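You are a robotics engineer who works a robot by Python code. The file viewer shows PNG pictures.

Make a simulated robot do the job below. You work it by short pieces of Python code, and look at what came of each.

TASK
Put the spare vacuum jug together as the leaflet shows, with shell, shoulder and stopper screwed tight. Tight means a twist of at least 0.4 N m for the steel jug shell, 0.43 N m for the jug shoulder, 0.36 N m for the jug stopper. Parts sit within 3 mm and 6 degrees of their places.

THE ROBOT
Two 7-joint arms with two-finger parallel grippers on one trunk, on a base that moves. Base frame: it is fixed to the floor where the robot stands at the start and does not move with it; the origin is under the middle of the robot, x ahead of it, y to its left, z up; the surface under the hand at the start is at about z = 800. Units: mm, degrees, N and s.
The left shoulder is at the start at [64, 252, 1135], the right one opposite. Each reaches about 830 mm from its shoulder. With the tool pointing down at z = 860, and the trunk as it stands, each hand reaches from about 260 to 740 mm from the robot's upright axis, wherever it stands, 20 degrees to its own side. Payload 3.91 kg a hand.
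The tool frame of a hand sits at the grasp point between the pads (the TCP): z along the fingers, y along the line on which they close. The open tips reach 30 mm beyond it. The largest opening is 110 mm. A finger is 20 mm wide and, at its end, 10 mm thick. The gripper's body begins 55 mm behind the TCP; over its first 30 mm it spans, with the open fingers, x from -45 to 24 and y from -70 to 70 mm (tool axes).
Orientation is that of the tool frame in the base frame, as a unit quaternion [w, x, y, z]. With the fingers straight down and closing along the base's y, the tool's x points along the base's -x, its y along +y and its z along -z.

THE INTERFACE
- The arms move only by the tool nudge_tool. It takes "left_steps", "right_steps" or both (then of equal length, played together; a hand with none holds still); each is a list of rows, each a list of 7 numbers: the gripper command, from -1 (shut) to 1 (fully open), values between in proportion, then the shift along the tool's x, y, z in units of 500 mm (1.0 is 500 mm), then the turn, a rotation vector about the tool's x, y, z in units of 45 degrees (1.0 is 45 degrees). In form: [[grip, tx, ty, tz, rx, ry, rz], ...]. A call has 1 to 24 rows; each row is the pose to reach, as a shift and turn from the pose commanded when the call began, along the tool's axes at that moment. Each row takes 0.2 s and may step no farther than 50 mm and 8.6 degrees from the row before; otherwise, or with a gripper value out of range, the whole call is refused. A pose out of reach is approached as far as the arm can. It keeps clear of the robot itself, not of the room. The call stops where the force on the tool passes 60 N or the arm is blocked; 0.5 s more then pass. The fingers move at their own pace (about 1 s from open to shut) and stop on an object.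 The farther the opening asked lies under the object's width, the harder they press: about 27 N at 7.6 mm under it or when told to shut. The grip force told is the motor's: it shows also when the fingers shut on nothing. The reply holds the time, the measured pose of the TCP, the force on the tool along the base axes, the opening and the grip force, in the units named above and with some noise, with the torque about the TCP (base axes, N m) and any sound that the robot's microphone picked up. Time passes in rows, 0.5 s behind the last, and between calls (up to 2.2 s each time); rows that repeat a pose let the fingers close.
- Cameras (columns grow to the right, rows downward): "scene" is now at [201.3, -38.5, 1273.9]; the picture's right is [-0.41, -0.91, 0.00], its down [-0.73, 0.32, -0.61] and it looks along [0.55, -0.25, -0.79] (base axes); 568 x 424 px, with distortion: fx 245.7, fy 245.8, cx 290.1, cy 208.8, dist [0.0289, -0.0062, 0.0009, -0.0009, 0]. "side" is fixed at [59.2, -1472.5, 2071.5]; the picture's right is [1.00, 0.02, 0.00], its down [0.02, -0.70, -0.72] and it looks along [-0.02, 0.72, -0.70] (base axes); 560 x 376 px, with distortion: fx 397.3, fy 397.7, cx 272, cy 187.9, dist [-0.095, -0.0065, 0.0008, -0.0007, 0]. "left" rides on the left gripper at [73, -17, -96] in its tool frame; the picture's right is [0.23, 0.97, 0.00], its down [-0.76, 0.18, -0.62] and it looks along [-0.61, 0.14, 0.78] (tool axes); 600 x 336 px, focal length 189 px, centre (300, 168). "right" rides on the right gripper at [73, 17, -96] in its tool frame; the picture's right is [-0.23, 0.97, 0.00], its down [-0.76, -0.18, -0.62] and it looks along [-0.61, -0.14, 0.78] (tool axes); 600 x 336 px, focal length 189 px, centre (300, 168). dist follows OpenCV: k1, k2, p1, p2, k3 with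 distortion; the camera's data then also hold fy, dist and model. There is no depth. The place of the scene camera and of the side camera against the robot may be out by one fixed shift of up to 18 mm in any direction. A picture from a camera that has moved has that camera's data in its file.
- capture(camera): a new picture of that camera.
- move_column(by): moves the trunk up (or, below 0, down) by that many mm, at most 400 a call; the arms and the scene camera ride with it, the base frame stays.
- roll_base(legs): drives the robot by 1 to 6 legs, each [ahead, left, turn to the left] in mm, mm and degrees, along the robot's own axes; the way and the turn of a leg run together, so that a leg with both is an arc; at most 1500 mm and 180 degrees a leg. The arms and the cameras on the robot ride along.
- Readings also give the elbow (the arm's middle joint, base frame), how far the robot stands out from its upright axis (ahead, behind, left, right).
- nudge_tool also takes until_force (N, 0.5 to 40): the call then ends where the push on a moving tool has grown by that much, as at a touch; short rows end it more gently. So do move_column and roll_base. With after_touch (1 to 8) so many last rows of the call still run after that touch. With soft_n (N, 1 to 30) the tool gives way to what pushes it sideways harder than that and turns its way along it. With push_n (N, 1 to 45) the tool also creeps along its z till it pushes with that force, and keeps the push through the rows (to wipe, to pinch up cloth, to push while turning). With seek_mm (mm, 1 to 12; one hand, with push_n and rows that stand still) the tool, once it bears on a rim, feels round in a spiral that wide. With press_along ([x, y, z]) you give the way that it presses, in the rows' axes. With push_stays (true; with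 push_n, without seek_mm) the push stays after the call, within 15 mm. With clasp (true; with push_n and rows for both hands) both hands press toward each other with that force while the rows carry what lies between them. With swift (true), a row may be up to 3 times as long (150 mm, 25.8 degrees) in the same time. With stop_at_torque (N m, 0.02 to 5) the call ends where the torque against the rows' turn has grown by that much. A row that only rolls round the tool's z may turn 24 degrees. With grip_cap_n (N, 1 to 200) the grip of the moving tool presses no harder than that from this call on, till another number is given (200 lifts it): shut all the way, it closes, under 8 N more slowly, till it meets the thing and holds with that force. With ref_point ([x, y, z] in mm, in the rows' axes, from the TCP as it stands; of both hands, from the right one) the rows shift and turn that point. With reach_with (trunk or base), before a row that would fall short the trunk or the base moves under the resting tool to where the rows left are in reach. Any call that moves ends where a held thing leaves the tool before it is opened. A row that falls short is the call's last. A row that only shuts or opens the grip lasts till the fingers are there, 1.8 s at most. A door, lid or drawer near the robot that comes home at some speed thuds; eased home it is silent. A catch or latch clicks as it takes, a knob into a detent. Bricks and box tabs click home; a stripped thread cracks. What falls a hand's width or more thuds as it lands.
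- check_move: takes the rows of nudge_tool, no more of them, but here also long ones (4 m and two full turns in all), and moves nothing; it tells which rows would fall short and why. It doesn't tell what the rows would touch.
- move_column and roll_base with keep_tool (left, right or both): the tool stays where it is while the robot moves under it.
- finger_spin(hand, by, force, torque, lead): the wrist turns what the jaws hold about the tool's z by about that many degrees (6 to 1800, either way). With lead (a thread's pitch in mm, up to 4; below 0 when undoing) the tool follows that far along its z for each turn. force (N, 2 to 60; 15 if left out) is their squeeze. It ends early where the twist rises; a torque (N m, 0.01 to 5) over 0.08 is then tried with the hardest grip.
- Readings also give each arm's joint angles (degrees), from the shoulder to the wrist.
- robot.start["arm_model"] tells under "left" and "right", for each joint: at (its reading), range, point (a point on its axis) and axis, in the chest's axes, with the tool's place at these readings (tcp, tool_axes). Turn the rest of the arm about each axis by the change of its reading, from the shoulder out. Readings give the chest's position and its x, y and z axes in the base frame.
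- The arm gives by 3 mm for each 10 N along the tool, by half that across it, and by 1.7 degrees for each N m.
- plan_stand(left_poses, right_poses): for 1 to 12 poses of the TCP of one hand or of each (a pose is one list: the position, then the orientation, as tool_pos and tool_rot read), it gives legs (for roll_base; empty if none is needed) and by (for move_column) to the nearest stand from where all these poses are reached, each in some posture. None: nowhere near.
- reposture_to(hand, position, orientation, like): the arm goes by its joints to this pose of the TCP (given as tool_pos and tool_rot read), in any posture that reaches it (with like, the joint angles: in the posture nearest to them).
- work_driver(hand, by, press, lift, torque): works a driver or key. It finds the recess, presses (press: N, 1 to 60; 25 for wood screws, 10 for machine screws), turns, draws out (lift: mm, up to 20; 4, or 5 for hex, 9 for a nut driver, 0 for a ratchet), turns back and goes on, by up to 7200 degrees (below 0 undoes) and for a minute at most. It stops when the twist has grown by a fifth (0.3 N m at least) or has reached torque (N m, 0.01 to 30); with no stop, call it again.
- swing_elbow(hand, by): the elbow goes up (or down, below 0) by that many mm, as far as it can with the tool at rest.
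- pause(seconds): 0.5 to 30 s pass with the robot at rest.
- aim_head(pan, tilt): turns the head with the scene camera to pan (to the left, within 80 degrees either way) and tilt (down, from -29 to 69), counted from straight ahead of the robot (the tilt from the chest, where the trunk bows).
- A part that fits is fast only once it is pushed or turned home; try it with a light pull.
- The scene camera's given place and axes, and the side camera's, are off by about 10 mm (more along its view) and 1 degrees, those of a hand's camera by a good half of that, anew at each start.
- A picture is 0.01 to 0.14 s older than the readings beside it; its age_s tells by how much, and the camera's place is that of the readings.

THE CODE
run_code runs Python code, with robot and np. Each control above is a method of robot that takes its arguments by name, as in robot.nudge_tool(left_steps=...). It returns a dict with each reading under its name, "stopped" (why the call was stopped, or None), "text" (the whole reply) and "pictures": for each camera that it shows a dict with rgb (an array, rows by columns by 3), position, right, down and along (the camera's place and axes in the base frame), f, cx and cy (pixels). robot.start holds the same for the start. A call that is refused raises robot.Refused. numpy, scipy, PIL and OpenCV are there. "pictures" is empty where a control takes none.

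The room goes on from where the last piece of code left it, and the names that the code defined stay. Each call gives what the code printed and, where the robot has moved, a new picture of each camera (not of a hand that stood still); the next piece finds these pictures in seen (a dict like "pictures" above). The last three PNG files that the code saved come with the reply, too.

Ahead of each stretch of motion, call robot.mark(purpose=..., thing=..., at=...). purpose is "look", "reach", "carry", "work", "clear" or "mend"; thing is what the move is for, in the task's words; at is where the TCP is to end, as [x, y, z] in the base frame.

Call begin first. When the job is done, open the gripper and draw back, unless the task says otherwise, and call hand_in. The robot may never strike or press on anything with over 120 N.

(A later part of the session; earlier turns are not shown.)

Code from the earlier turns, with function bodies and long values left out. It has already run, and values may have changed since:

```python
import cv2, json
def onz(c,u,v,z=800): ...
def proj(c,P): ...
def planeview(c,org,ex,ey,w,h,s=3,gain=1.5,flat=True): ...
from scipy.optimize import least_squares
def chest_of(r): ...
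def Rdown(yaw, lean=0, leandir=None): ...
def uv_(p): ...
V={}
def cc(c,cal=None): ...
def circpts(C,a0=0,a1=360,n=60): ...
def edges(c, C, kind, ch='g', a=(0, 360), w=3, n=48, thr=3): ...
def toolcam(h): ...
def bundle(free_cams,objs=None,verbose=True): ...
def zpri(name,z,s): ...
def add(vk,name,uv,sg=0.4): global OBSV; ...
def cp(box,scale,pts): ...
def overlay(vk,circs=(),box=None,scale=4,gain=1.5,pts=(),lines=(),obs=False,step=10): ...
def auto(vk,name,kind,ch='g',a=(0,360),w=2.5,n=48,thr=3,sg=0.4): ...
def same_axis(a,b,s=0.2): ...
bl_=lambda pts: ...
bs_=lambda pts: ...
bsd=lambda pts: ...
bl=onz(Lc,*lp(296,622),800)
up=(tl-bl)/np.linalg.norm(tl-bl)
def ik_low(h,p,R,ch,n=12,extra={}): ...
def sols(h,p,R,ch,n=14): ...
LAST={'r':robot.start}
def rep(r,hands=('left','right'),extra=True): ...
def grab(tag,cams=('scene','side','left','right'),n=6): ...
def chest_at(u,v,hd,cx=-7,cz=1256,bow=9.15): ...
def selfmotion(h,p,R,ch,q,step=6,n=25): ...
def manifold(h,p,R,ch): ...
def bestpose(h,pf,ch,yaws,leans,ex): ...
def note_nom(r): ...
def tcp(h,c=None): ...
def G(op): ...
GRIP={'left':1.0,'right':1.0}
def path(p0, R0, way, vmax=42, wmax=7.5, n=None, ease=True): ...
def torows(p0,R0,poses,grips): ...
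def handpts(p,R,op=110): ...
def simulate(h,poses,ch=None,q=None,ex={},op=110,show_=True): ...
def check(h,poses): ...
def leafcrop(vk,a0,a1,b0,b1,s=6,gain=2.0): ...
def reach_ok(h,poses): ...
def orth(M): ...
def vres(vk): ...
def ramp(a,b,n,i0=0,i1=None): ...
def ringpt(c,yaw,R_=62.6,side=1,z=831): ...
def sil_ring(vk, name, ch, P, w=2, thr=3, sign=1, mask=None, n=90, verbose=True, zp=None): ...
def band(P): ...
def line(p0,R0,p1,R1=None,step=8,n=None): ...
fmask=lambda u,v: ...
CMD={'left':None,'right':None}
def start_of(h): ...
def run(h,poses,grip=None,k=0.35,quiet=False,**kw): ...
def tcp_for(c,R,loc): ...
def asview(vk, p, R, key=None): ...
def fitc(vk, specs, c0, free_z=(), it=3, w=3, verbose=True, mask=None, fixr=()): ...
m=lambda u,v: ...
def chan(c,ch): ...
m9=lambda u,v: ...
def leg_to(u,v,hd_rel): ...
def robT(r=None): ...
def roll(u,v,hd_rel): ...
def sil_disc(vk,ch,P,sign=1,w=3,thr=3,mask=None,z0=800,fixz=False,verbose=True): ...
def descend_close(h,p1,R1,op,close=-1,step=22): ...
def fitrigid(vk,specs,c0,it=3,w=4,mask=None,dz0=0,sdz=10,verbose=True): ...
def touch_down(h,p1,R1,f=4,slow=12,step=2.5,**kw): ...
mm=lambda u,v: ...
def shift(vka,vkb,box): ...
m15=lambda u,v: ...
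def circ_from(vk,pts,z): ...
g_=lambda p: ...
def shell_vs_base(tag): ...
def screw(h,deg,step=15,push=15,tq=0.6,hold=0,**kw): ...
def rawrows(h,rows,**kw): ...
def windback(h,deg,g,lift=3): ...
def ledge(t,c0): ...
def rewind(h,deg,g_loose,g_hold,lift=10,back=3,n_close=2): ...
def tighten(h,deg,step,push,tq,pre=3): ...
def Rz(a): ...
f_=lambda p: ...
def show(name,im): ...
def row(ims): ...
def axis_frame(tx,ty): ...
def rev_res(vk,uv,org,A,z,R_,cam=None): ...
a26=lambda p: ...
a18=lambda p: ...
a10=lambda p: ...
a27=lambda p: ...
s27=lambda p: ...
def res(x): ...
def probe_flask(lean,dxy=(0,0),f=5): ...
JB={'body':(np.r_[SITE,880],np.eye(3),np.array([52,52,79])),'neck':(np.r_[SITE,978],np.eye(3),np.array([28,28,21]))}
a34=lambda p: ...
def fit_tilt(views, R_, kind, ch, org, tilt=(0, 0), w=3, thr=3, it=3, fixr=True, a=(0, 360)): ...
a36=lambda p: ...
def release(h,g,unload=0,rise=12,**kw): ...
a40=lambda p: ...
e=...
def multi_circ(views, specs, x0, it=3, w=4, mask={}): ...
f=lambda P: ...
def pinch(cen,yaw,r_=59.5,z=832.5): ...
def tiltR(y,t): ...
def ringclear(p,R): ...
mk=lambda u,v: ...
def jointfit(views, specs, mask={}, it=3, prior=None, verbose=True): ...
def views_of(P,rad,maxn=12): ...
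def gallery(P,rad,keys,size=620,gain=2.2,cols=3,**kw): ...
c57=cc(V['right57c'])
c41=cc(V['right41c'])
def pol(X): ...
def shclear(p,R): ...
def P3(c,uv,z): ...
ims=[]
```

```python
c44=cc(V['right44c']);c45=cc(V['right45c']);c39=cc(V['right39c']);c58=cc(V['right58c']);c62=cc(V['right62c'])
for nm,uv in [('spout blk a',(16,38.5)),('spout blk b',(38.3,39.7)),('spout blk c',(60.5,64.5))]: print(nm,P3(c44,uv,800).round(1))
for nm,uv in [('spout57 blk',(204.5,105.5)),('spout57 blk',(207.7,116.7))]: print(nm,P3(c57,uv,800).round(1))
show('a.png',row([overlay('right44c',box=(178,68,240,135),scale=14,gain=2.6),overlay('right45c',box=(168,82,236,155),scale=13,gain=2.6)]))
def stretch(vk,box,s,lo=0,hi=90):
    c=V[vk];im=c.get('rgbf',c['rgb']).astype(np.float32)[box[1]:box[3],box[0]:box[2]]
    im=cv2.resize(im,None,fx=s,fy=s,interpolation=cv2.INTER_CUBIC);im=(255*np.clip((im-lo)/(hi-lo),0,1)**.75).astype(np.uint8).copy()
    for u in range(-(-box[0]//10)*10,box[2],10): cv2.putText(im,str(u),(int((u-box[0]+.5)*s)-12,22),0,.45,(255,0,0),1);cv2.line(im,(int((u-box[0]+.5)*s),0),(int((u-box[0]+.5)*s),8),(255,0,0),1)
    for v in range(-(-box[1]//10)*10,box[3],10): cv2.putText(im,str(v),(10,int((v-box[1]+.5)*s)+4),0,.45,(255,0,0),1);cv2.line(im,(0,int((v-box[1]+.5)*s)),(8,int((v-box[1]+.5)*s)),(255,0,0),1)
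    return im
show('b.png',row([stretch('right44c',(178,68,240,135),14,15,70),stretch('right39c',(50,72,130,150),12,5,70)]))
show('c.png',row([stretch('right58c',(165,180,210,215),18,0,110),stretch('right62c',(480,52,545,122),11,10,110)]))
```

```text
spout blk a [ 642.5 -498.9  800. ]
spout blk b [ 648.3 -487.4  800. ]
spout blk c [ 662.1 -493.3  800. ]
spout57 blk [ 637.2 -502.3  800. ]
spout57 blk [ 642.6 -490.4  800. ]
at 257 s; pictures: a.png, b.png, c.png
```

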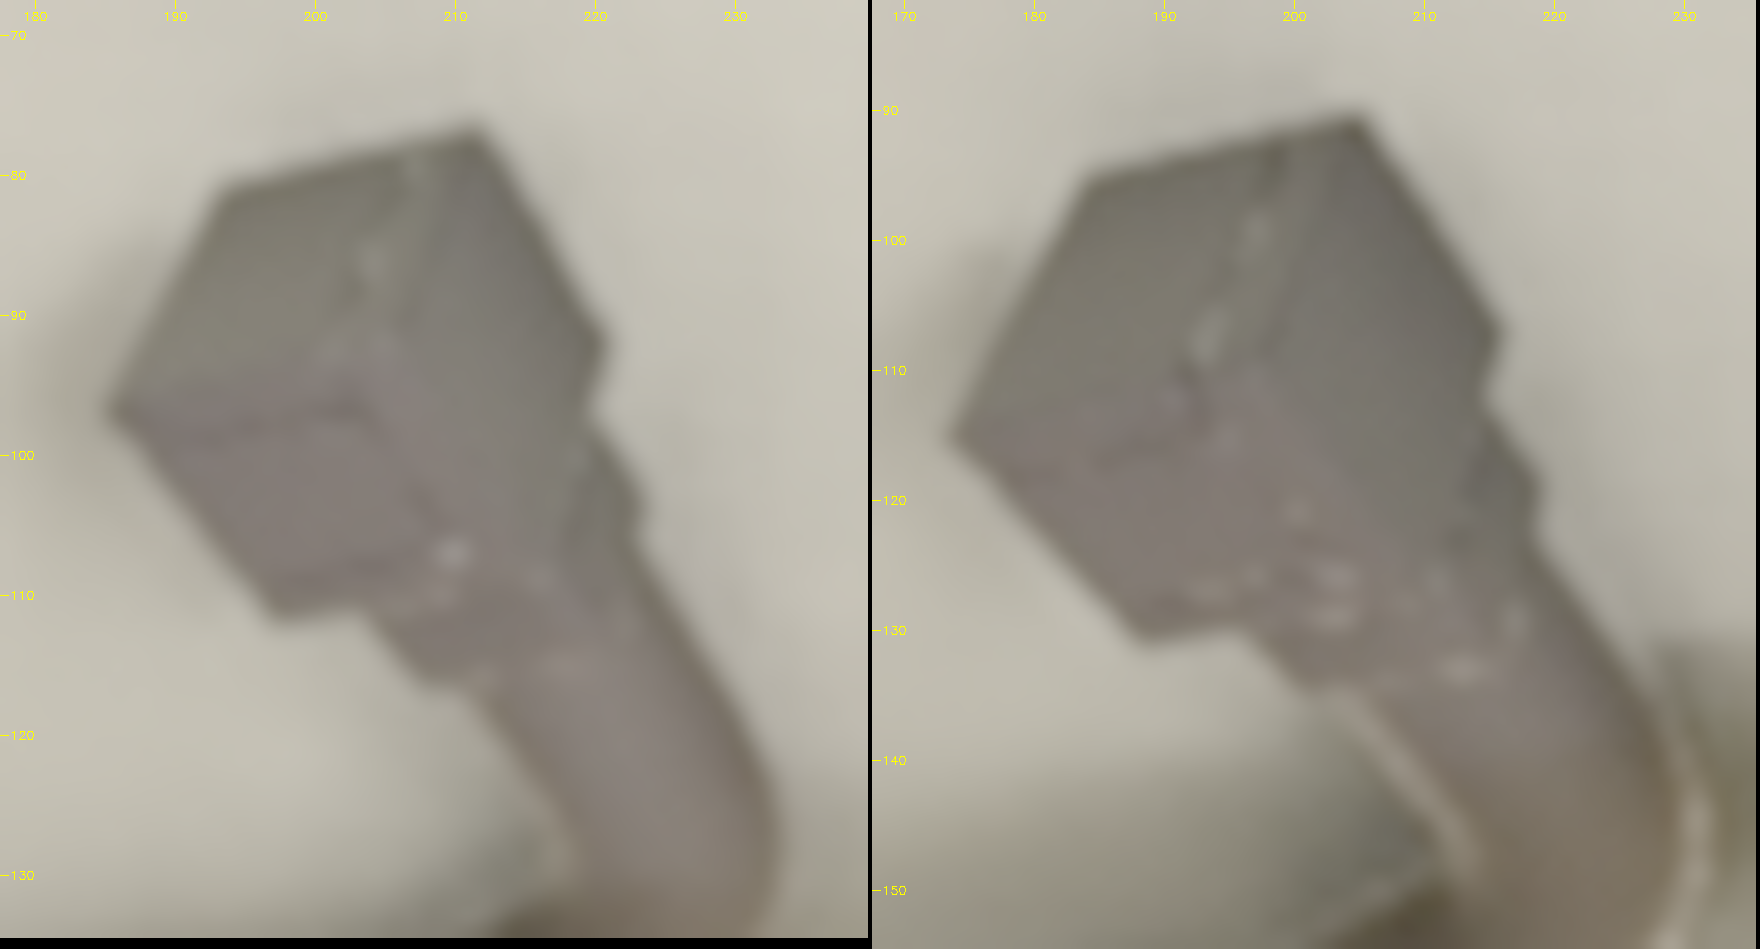

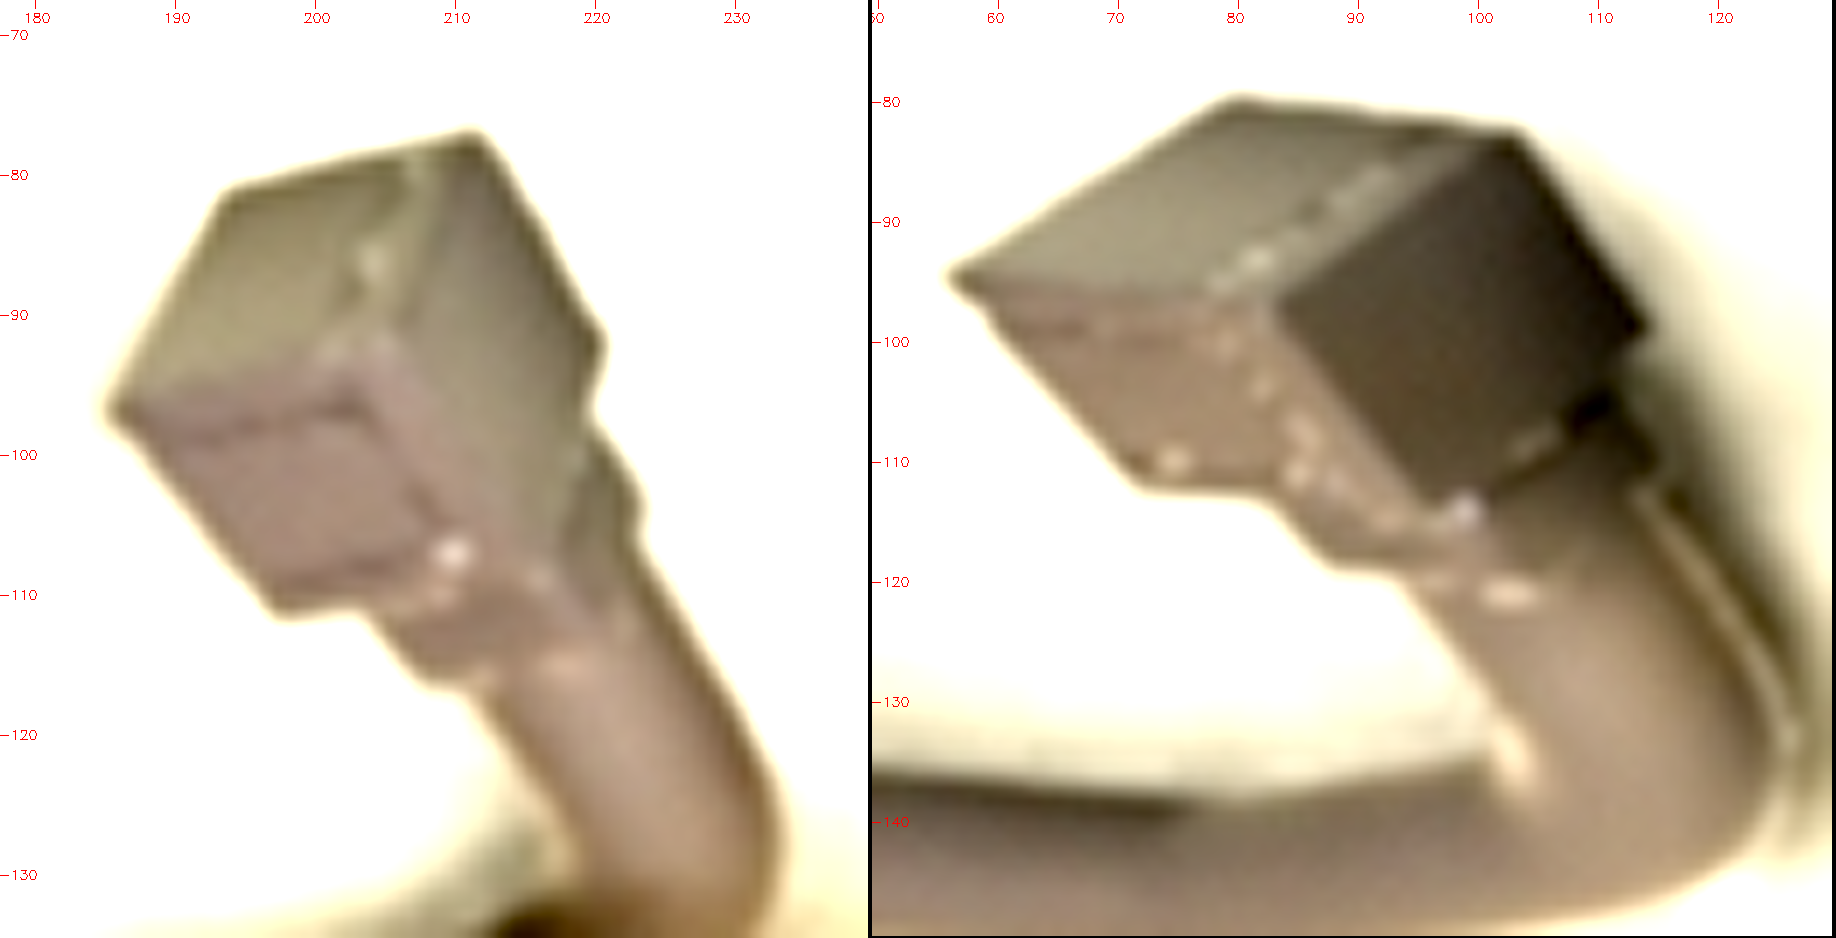

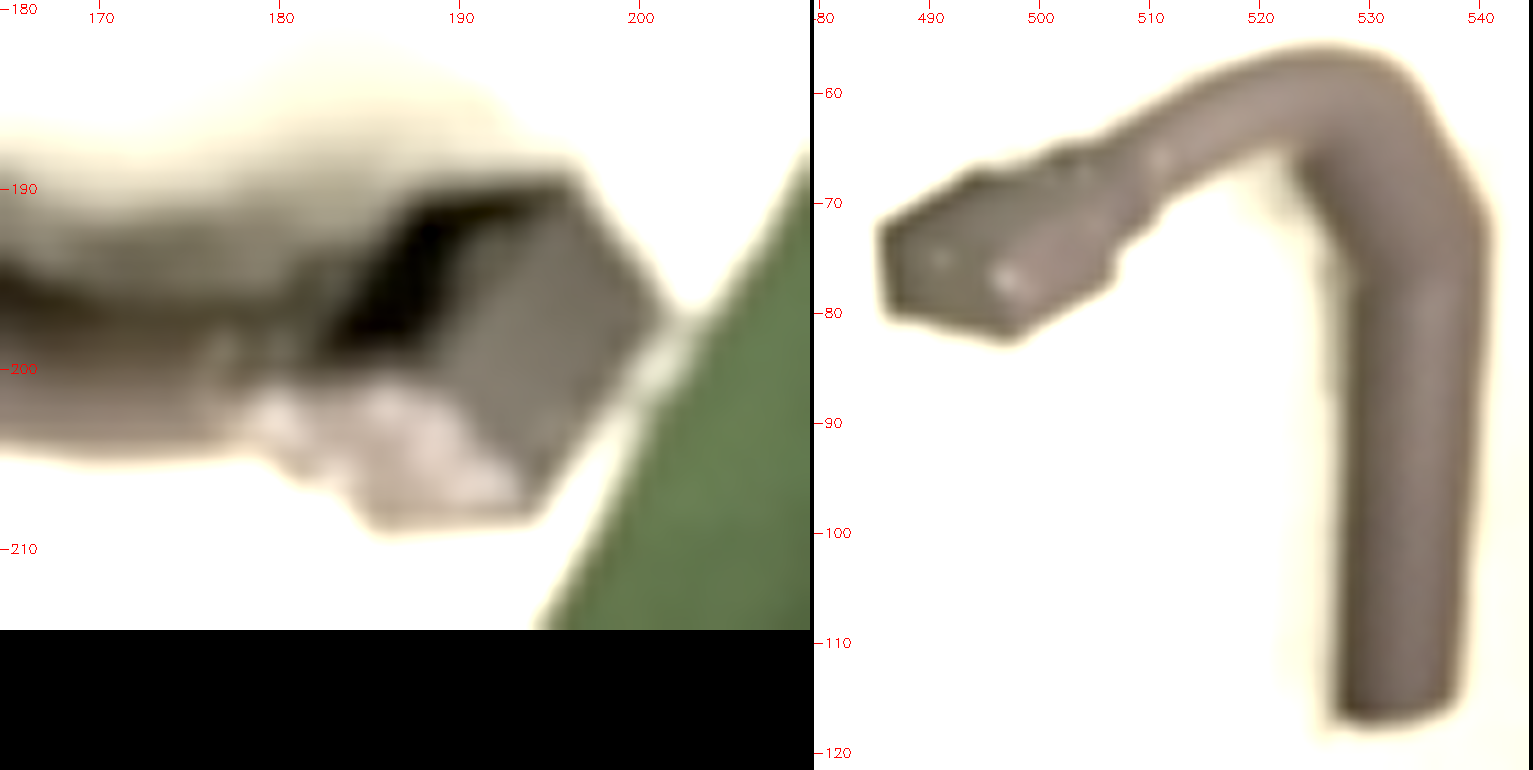

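```python
# handle frame: a outward, d down (towards the bar), n = up from the counter; origin: block's inner/top/counter-side corner
obsH={'right44c':{'A':(211.7,76.6),'B':(193.6,80.9),'C':(185.2,96.8),'D':(197.6,111.8),'E':(221.0,92.0)},
 'right45c':{'A':(205.3,90.2),'B':(184.2,95.0),'C':(173.4,115.0),'D':(188.4,131.4),'E':(216.3,106.7)},
 'right39c':{'A':(103.3,82.0),'B':(79.5,79.6),'C':(55.8,94.6),'D':(71.8,112.3),'E':(114.5,99.2)},
 'right58c':{'B':(196.2,188.2),'A':(202.0,197.0),'F':(194.2,208.6),'G':(185.4,209.2)}}
def hcorn(x,k):
    o=np.r_[x[0],x[1],800.];R=Rz(x[2]);a_,d_,n_=R[:,0],-R[:,1],R[:,2];la,ld,ln=x[3:6]
    t={'A':(0,0,0),'B':(0,1,0),'C':(0,1,1),'D':(1,1,1),'E':(1,0,0),'F':(0,0,1),'G':(1,0,1)}[k];return o+a_*la*t[0]+d_*ld*t[1]+n_*ln*t[2]
def resH(x):
    out=[]
    for i,(vk,ob) in enumerate(obsH.items()):
        c=cc(V[vk]);off=x[6+3*i:9+3*i]
        for k,uv in ob.items(): out+=list(proj(c,(hcorn(x,k)+off)[None])[0]-uv)
    return np.r_[out,x[6:]*.35]
print(Rz(90).round(2))
s=least_squares(resH,np.r_[715,-395,-12,14,15,20,np.zeros(12)]);print(s.x[:6].round(2),s.x[6:].reshape(-1,3).round(1),np.sqrt(np.mean(s.fun**2)).round(2));XH=s.x
Rh_=Rz(XH[2]);oH=np.r_[XH[:2],800.]
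def toH(X): d=X-oH;return np.array([d@Rh_[:,0],-d@Rh_[:,1],d[2]])
# centre line of the arm and the bar from silhouettes
for nm,c,pts,z in [('44',c44,[((211,117),(223.3,107)),((218,130),(232,122)),((218.5,132.5),(232.5,136)),((199,143.5),(203,153.5)),((160,150),(163,161)),((127,156.5),(130,168))],809),('62',c62,[((511,70.5),(507,63.5)),((522.5,65.5),(524,55.5)),((528,76),(541,72)),((527,117),(538.5,116))],809)]:
    for p_,q_ in pts: print(nm,toH(onz(c,*((np.array(p_)+q_)/2),z)).round(1))
print('u of block',uv_(oH).round(1))
for nm,uv,z in [('neck a',(223.6,104),803),('neck b',(208,116.5),817),('neck c',(203,111),817)]: print(nm,toH(onz(c44,*uv,z)).round(1))
```

```text
[[ 0. -1.  0.]
 [ 1.  0.  0.]
 [ 0.  0.  1.]]
[ 710.75 -403.98   -8.17   13.39   15.13   21.61] [[ 0.9 -0.3 -0.2]
 [ 0.3  0.4  0.6]
 [-0.   1.3 -1.2]
 [-1.2 -1.5 -2.5]] 0.61
44 [24.7  8.5  9. ]
44 [39. 10.  9.]
44 [47.3 14.6  9. ]
44 [55.9 46.7  9. ]
44 [52.3 89.5  9. ]
44 [ 50.2 128.1   9. ]
62 [22.9 10.7  9. ]
62 [40.7 13.8  9. ]
62 [53.3 48.4  9. ]
62 [ 48.3 135.5   9. ]
u of block [458.5 285.3]
neck a [22.5  2.6  3. ]
neck b [22.3 13.  17. ]
neck c [16.9 13.6 17. ]
at 257 s; pictures: none, as the robot has not moved
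```

```python
ch=chest_of(LAST['r']);SITE=np.array([510.0,-191.8])
Rhp=Rdown(XH[2]-5,5);php=tcp_for(oH+Rh_@np.array([28,-8.7,2.5]),Rhp,np.array([0,0,30.]))
def Hframe(phi): # columns: outward, down, n
    a_=np.array([np.cos(np.radians(phi)),np.sin(np.radians(phi)),0]);d_=np.array([0,0,-1.]);return np.c_[a_,d_,np.cross(d_,a_)]
F0=np.c_[Rh_[:,0],-Rh_[:,1],Rh_[:,2]];print(np.linalg.det(F0),np.linalg.det(Hframe(0)))
def handle_tool(phi,dz=0):
    F=Hframe(phi);o=np.r_[SITE,998.5+15.1+dz]+F[:,0]*47.3-F[:,2]*10.3;M=F@F0.T
    return o+M@(php-oH),M@Rhp
JB['body']=(np.array([510.0,-191.8,885.]),np.eye(3),np.array([55,55,85]));JB['neck']=(np.array([510.0,-191.8,998.]),np.eye(3),np.array([40,40,28]))
qp=simulate('right',path(np.array([600,-330,1000.]),Rdown(20),[(php,Rhp)]),q=[55,65,-55,110,75,-90,50],op=24)
for phi in (-60,-40,-20,0,20,40,60):
    p_,R_=handle_tool(phi,15)
    print(phi,p_.round(0),R_[:,2].round(2),end=' ')
    ps_=path(php,Rhp,[(php+[-15,5,130],Rhp),(p_,R_)])
    simulate('right',ps_,q=qp,ex=JB,op=14)
```

```text
-1.0 -1.0
rows 7 end q [ 55.  55. -53.  41.  72. -68.  29.] elbow [ 431. -458. 1123.] {'leaflet': (237, 0), 'cabinet': (74, 0), 'wall': (24, 6), 'counter': (2, 6)}
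-60 [ 527. -266. 1020.] [ 0.91  0.42 -0.01] ik short at 13 1.1
ik short at 14 26.1
ik short at 15 52.6
ik short at 16 73.2
ik short at 17 83.1
rows 18 end q [ 132.  133. -146.  140.  -22.  -22.  171.] elbow [ 153. -638. 1117.] {'leaflet': (182, 17), 'cabinet': (63, 7), 'wall': (26, 0), 'counter': (27, 0), 'body': (15, 17), 'neck': (11, 17)}
-40 [ 551. -255. 1020.] [ 0.71  0.71 -0.01] ik short at 13 10.2
rows 17 end q [ 104.   91. -146.  123.  102.   50.   62.] elbow [ 345. -604. 1232.] {'leaflet': (199, 16), 'cabinet': (62, 7), 'wall': (26, 0), 'counter': (27, 0), 'body': (27, 16), 'neck': (15, 16)}
-20 [ 571. -237. 1020.] [ 0.42  0.91 -0.01] ik short at 13 19.2
ik short at 14 40.7
ik short at 15 58.4
ik short at 16 67.1
rows 17 end q [ 136.  117. -146.  119.  163.  -19.   -6.] elbow [ 242. -638. 1152.] {'leaflet': (181, 16), 'cabinet': (65, 7), 'wall': (26, 0), 'counter': (26, 0), 'body': (28, 16), 'neck': (23, 16)}
0 [ 583. -214. 1020.] [ 0.09  1.   -0.01] rows 17 end q [  0.  63.  -6.  94. 163. -46. -11.] elbow [ 321. -574. 1099.] {'leaflet': (161, 16), 'cabinet': (71, 7), 'wall': (26, 0), 'counter': (26, 0), 'body': (19, 16), 'neck': (24, 16)}
20 [ 586. -188. 1020.] [-0.26  0.97 -0.01] rows 17 end q [ 28.  60. -28.  77. 158. -70.  -7.] elbow [ 376. -522. 1098.] {'leaflet': (138, 16), 'cabinet': (75, 6), 'wall': (26, 0), 'counter': (27, 0), 'body': (7, 16), 'neck': (17, 16)}
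40 [ 580. -162. 1020.] [-0.57  0.82 -0.01] rows 18 end q [ 44.  48. -31.  59. 144. -96.  -2.] elbow [ 412. -441. 1078.] {'leaflet': (114, 17), 'cabinet': (78, 5), 'wall': (26, 0), 'counter': (26, 0), 'body': (22, 17), 'neck': (8, 17)}
60 [ 565. -140. 1020.] [-0.82  0.57 -0.01] rows 19 end q [  66.   41.  -66.   39.  155. -114.  -14.] elbow [ 454. -368. 1122.] {'leaflet': (87, 18), 'cabinet': (79, 5), 'wall': (11, 11), 'counter': (27, 0), 'body': (28, 15), 'neck': (2, 16)}
at 257 s; pictures: none, as the robot has not moved
```

```python
robot.mark(purpose='work',thing='jug shoulder screwed tight',at=[510.0,-191.8,1041.0])
r=rewind('right',225,G(98),-1,lift=14,back=9.5)
grab('64',('right','scene'));asview('right64',*CMD['right'],key='right64c')
pc,Rc=CMD['right']
show('a.png',row([overlay('right64c',box=(220,0,400,220),scale=5,gain=1.8),overlay('scene64',box=(315,130,415,240),scale=9,gain=1.5)]))
```

```text
t 260.6 tcp [ 509.8 -191.9 1044.1] yaw 148.1 tilt [ 0.1 -0. ] F [1.0, -0.5, 11.9] T [-0.08, 0.1, -0.08] open 87.6 grip 27.1 None
at 261 s; pictures: scene, right, side, a.png
```

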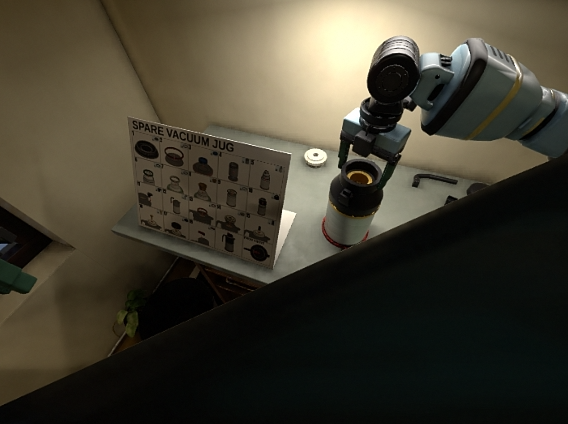

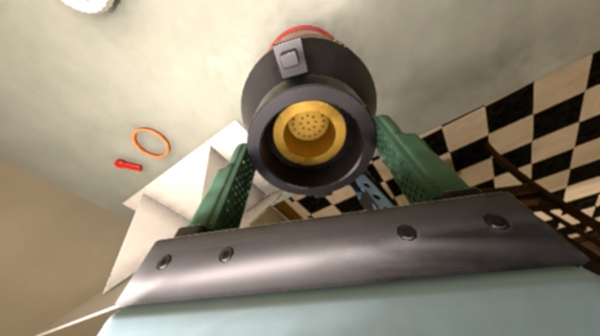

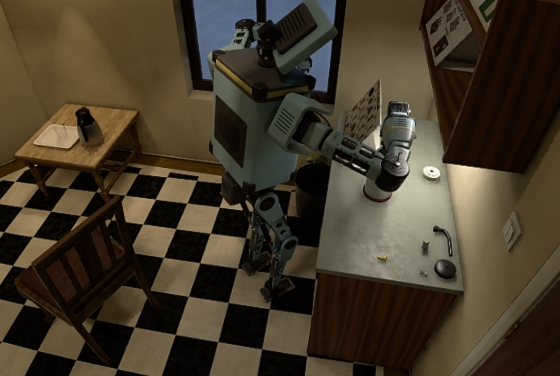

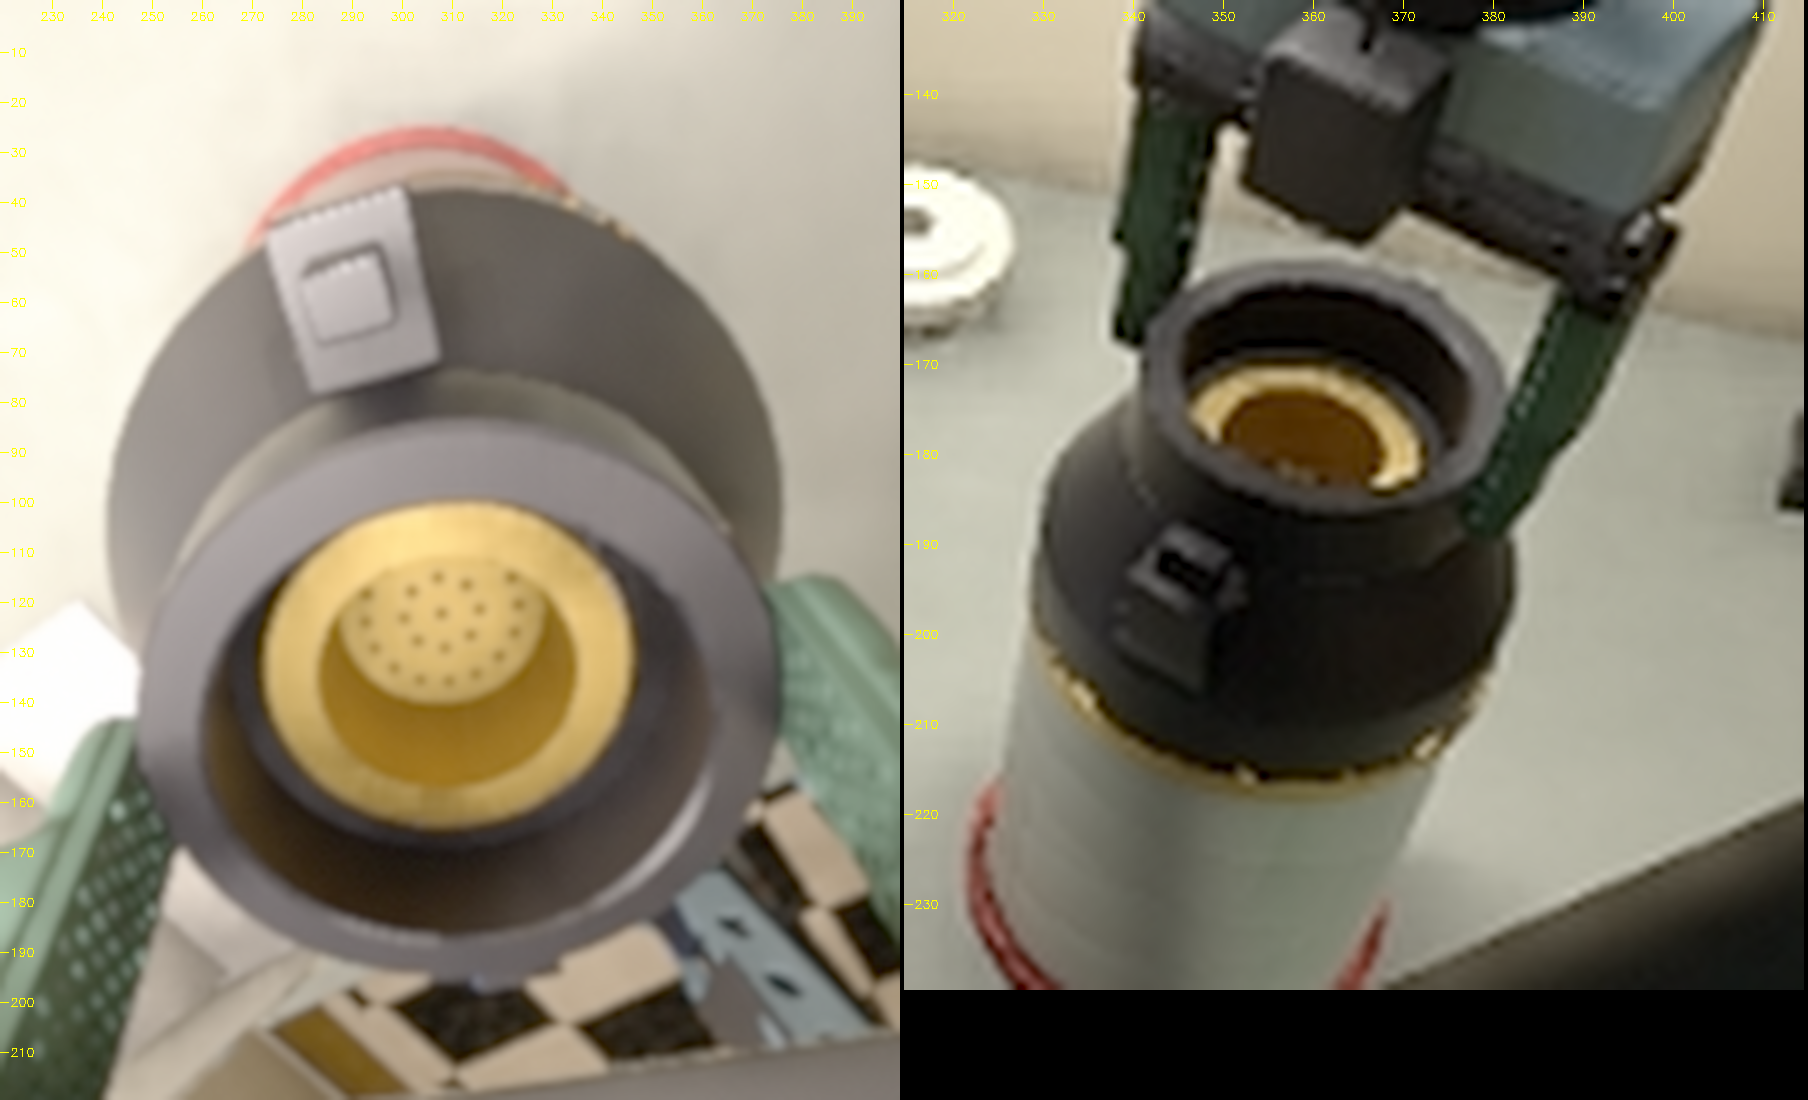

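```python
r=tighten('right',63,3.0,38,0.64,pre=3)
print(r['text'][-900:])
grab('65',('right','scene'));asview('right65',*CMD['right'],key='right65c')
pc,Rc=CMD['right']
show('a.png',row([overlay('right64c',box=(270,90,350,170),scale=7,gain=1.2),overlay('right65c',box=(270,90,350,170),scale=7,gain=1.2),overlay('scene65',box=(315,130,415,240),scale=7,gain=1.5)]))
```

```text
from yaw 148.1 z 1043.6
t 262.6 tcp [ 510.9 -190.9 1032.2] yaw 142.5 tilt [ 0.2 -0.2] F [-0.2, -0.6, 1.0] T [-0.02, 0.07, 0.0] open 87.1 grip 25.3 stopped in row 6 (right hand): the torque grew by the amount asked; the commanded pose is now the measured one
  | stopped in row 6 (right hand): the torque grew by the amount asked; the commanded pose is now the measured one
rip_force: 0.1
left_joint angles: [105.8, 55.8, -88.6, 124.3, 97.3, -93.8, 44.7]
left_elbow: [-100.2, 418.9, 1281.0]
right_tool_pos: [511.4, -191.1, 1032.3]
right_tool_rot: [0.001, 0.947, -0.321, 0.002]
right_ft_force: [-0.2, -0.6, 1.0]
right_wrist_torque: [-0.02, 0.07, 0.0]
right_opening: 87.1
right_grip_force: 25.3
right_joint angles: [65.5, 63.7, -55.3, 116.6, 78.9, -100.1, -61.0]
right_elbow: [434.7, -486.9, 1174.1]
right joints allow a turn about the tool's z of: [230.0, -110.0]
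trunk travel left (down, up): [-508.0, 6.0]
robot x, y, heading: [6.6, -126.7, 34.2]
stands out: [448.0, 280.0, 575.0, 616.0]
chest position: [-5.0, -133.8, 1257.1]
chest axes: [[0.8203, 0.5511, -0.1529], [-0.5577, 0.8301, 0.0], [0.1269, 0.0852, 0.9882]]
head pan, tilt: [-25.1, 52.1]
stops so far: 1
stopped in row 6 (right hand): the torque grew by the amount asked; the commanded pose is now the measured one
at 263 s; pictures: scene, right, side, a.png
```

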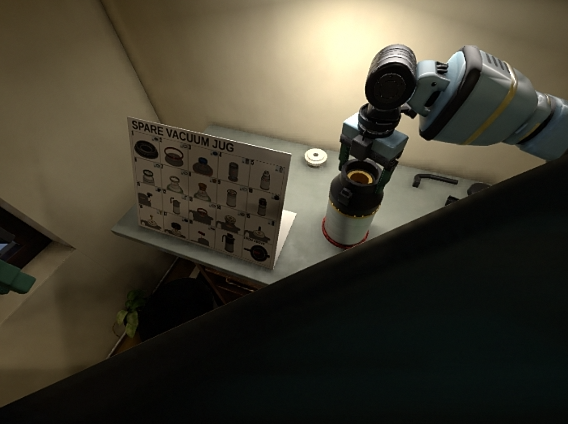

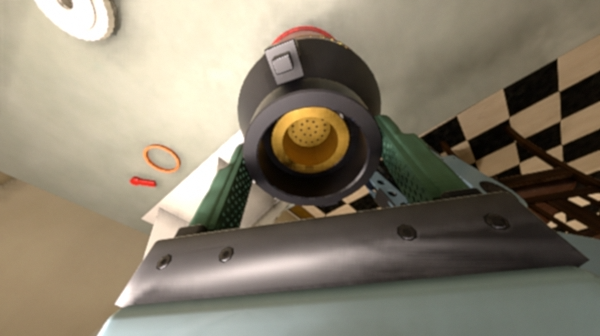

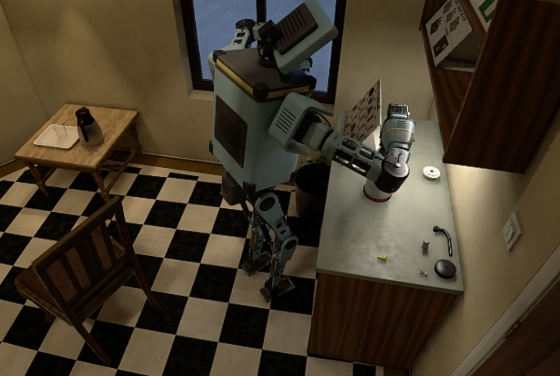

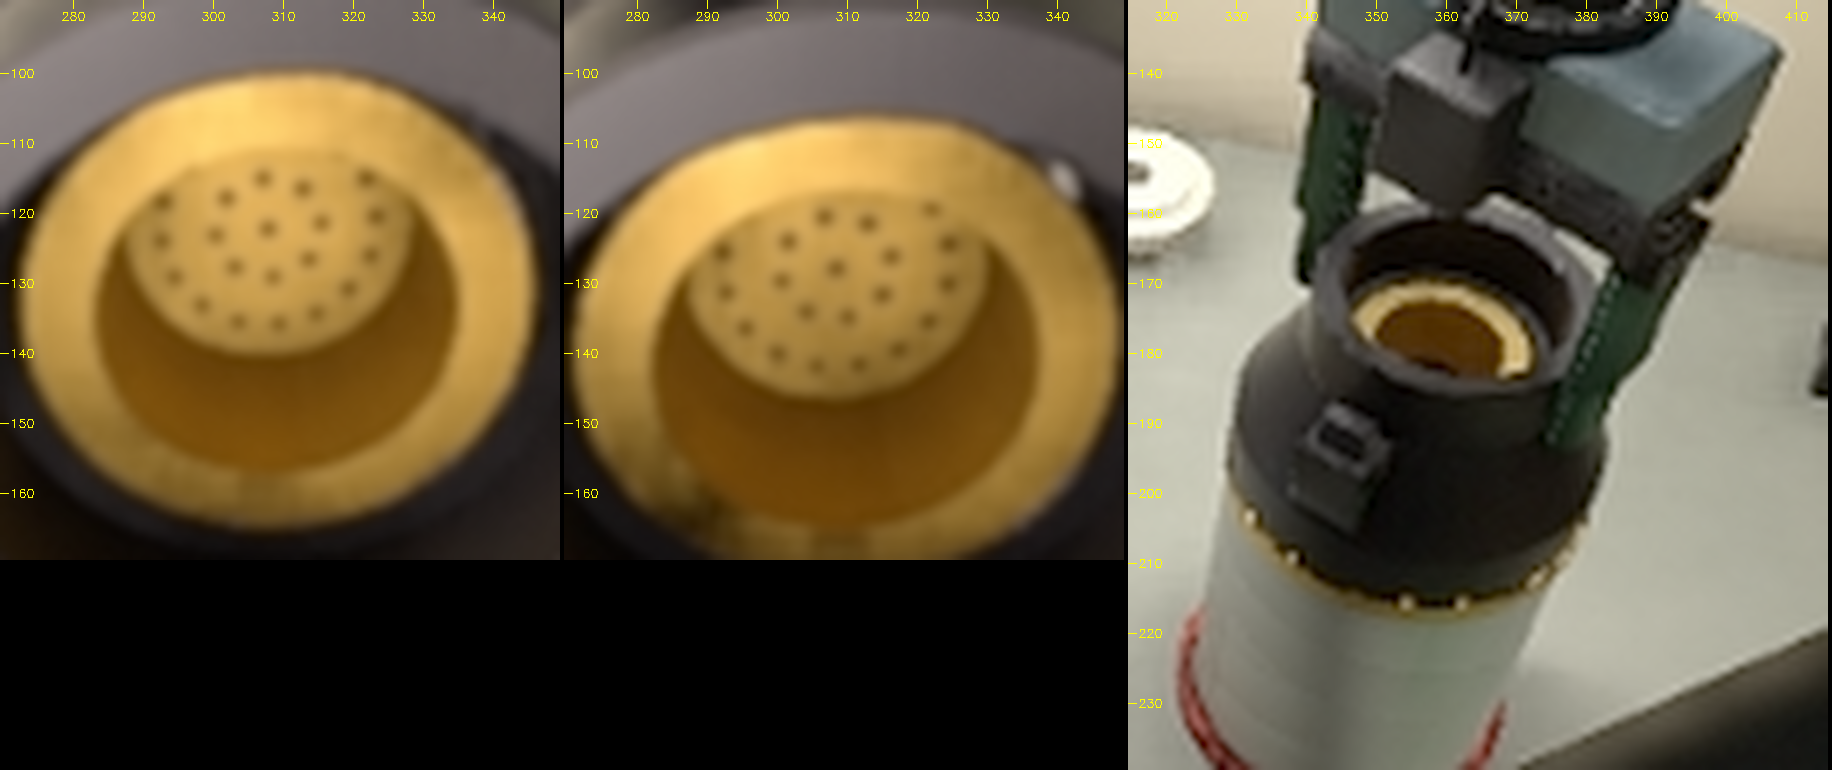

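```python
angs=[0,0,2,5,10,18]+list(np.linspace(30,126,9))+[131,133]
rows=[[GRIP['right'],0,0,0,0,0,a_/45] for a_ in angs]
r=rawrows('right',rows,push_n=21,stop_at_torque=0.85)
grab('66',('right','scene'));asview('right66',*CMD['right'],key='right66c')
pc,Rc=CMD['right']
show('a.png',row([overlay('right66c',box=(220,0,400,220),scale=5,gain=1.8),overlay('scene66',box=(315,130,415,250),scale=9,gain=1.5)]))
```

```text
t 267.6 tcp [ 511.3 -190.7 1031.9] yaw 10.1 tilt [ 0.  -0.1] F [0.3, 1.5, 22.5] T [-0.13, 0.26, 0.56] open 87.1 grip 25.6 None
at 268 s; pictures: scene, right, side, a.png
```

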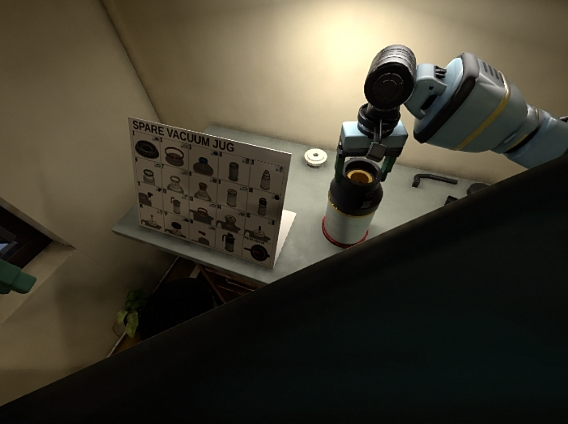

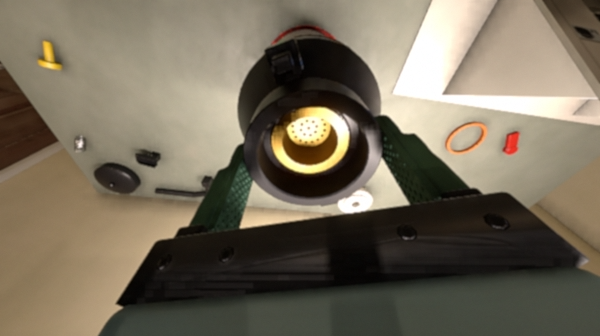

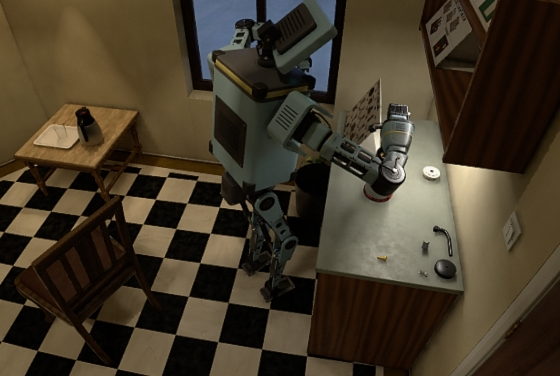

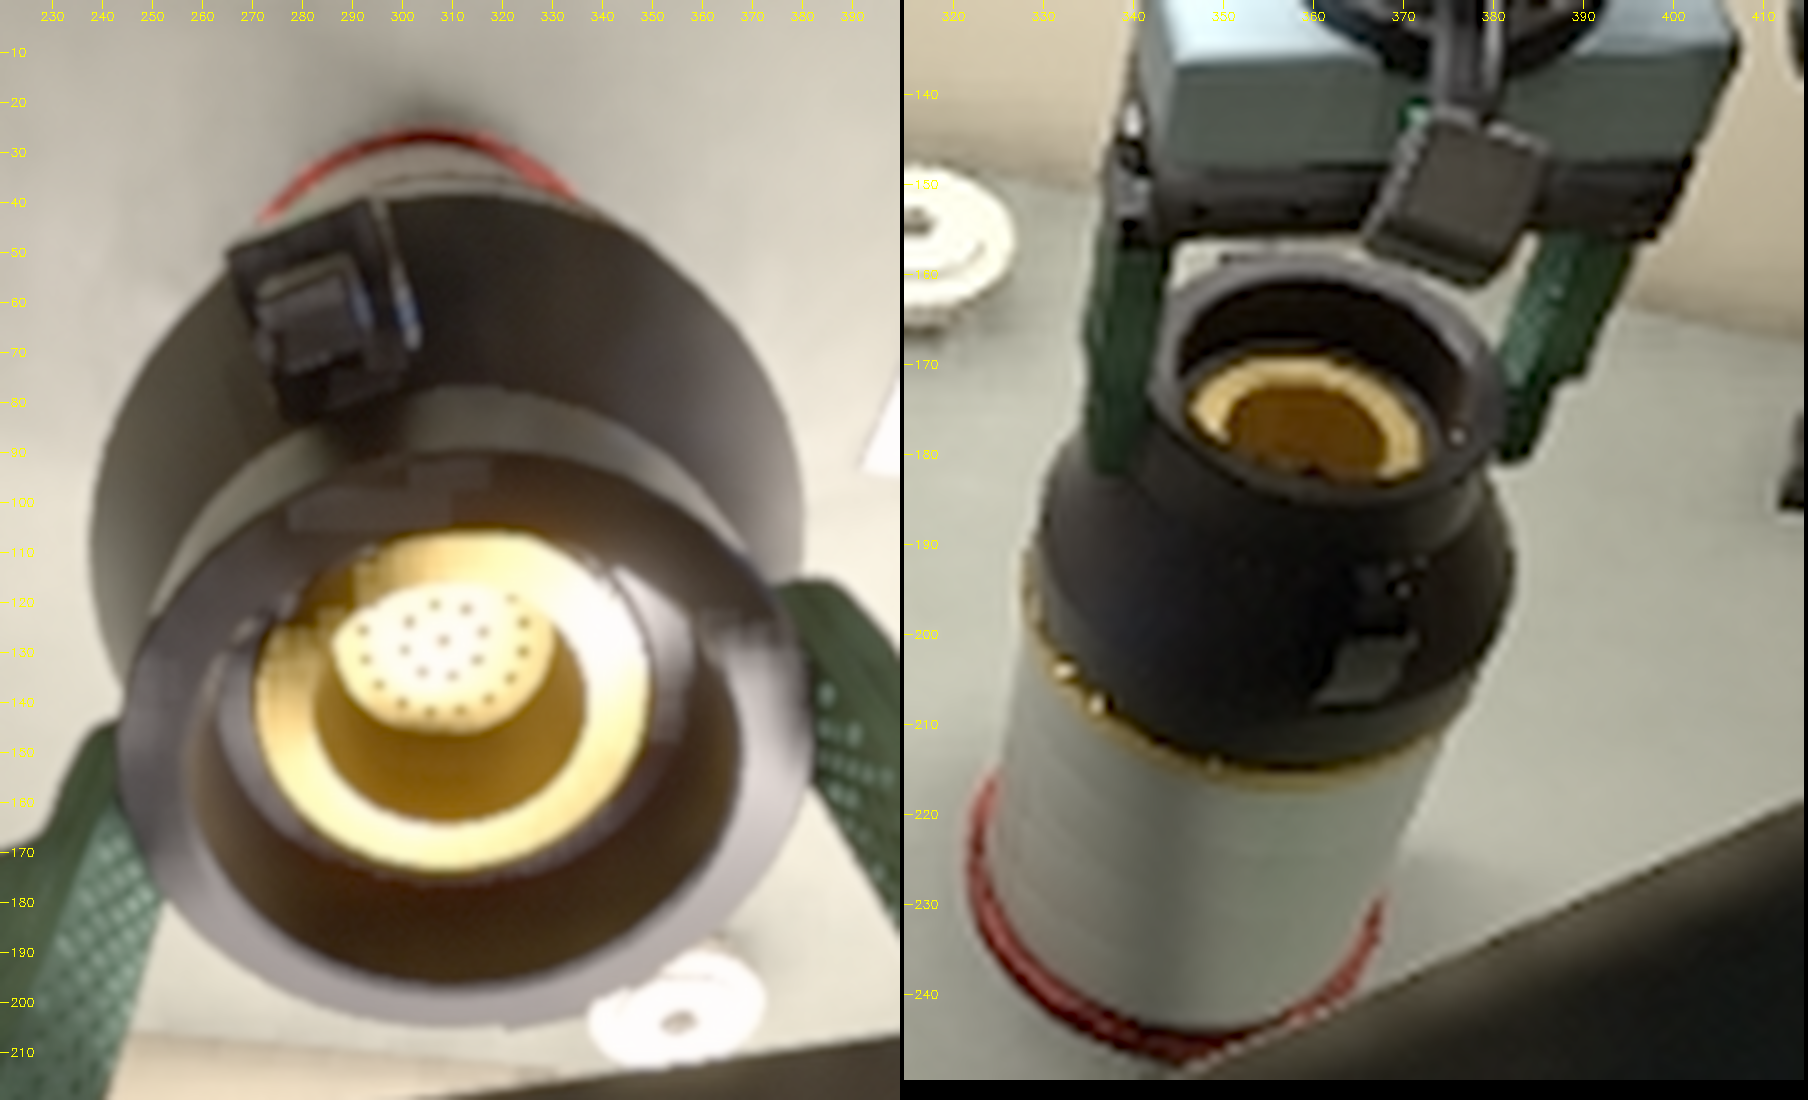

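```python
show('a.png',row([stretch('right64c',(264,30,318,86),11,30,220),stretch('right65c',(258,34,312,90),11,30,220),stretch('right66c',(258,34,312,90),11,0,60)]))
show('b.png',row([stretch('right60c',(262,30,320,88),11,30,150),stretch('right62c',(220,64,270,124),11,30,130),stretch('right11c',(392,42,458,104),10,0,200)]))
show('c.png',row([stretch('right58c',(148,96,204,150),11,0,110),stretch('right57c',(165,86,215,136),12,0,110),stretch('right44c',(0,30,68,92),9,0,90)]))
```

```text
at 268 s; pictures: a.png, b.png, c.png
```

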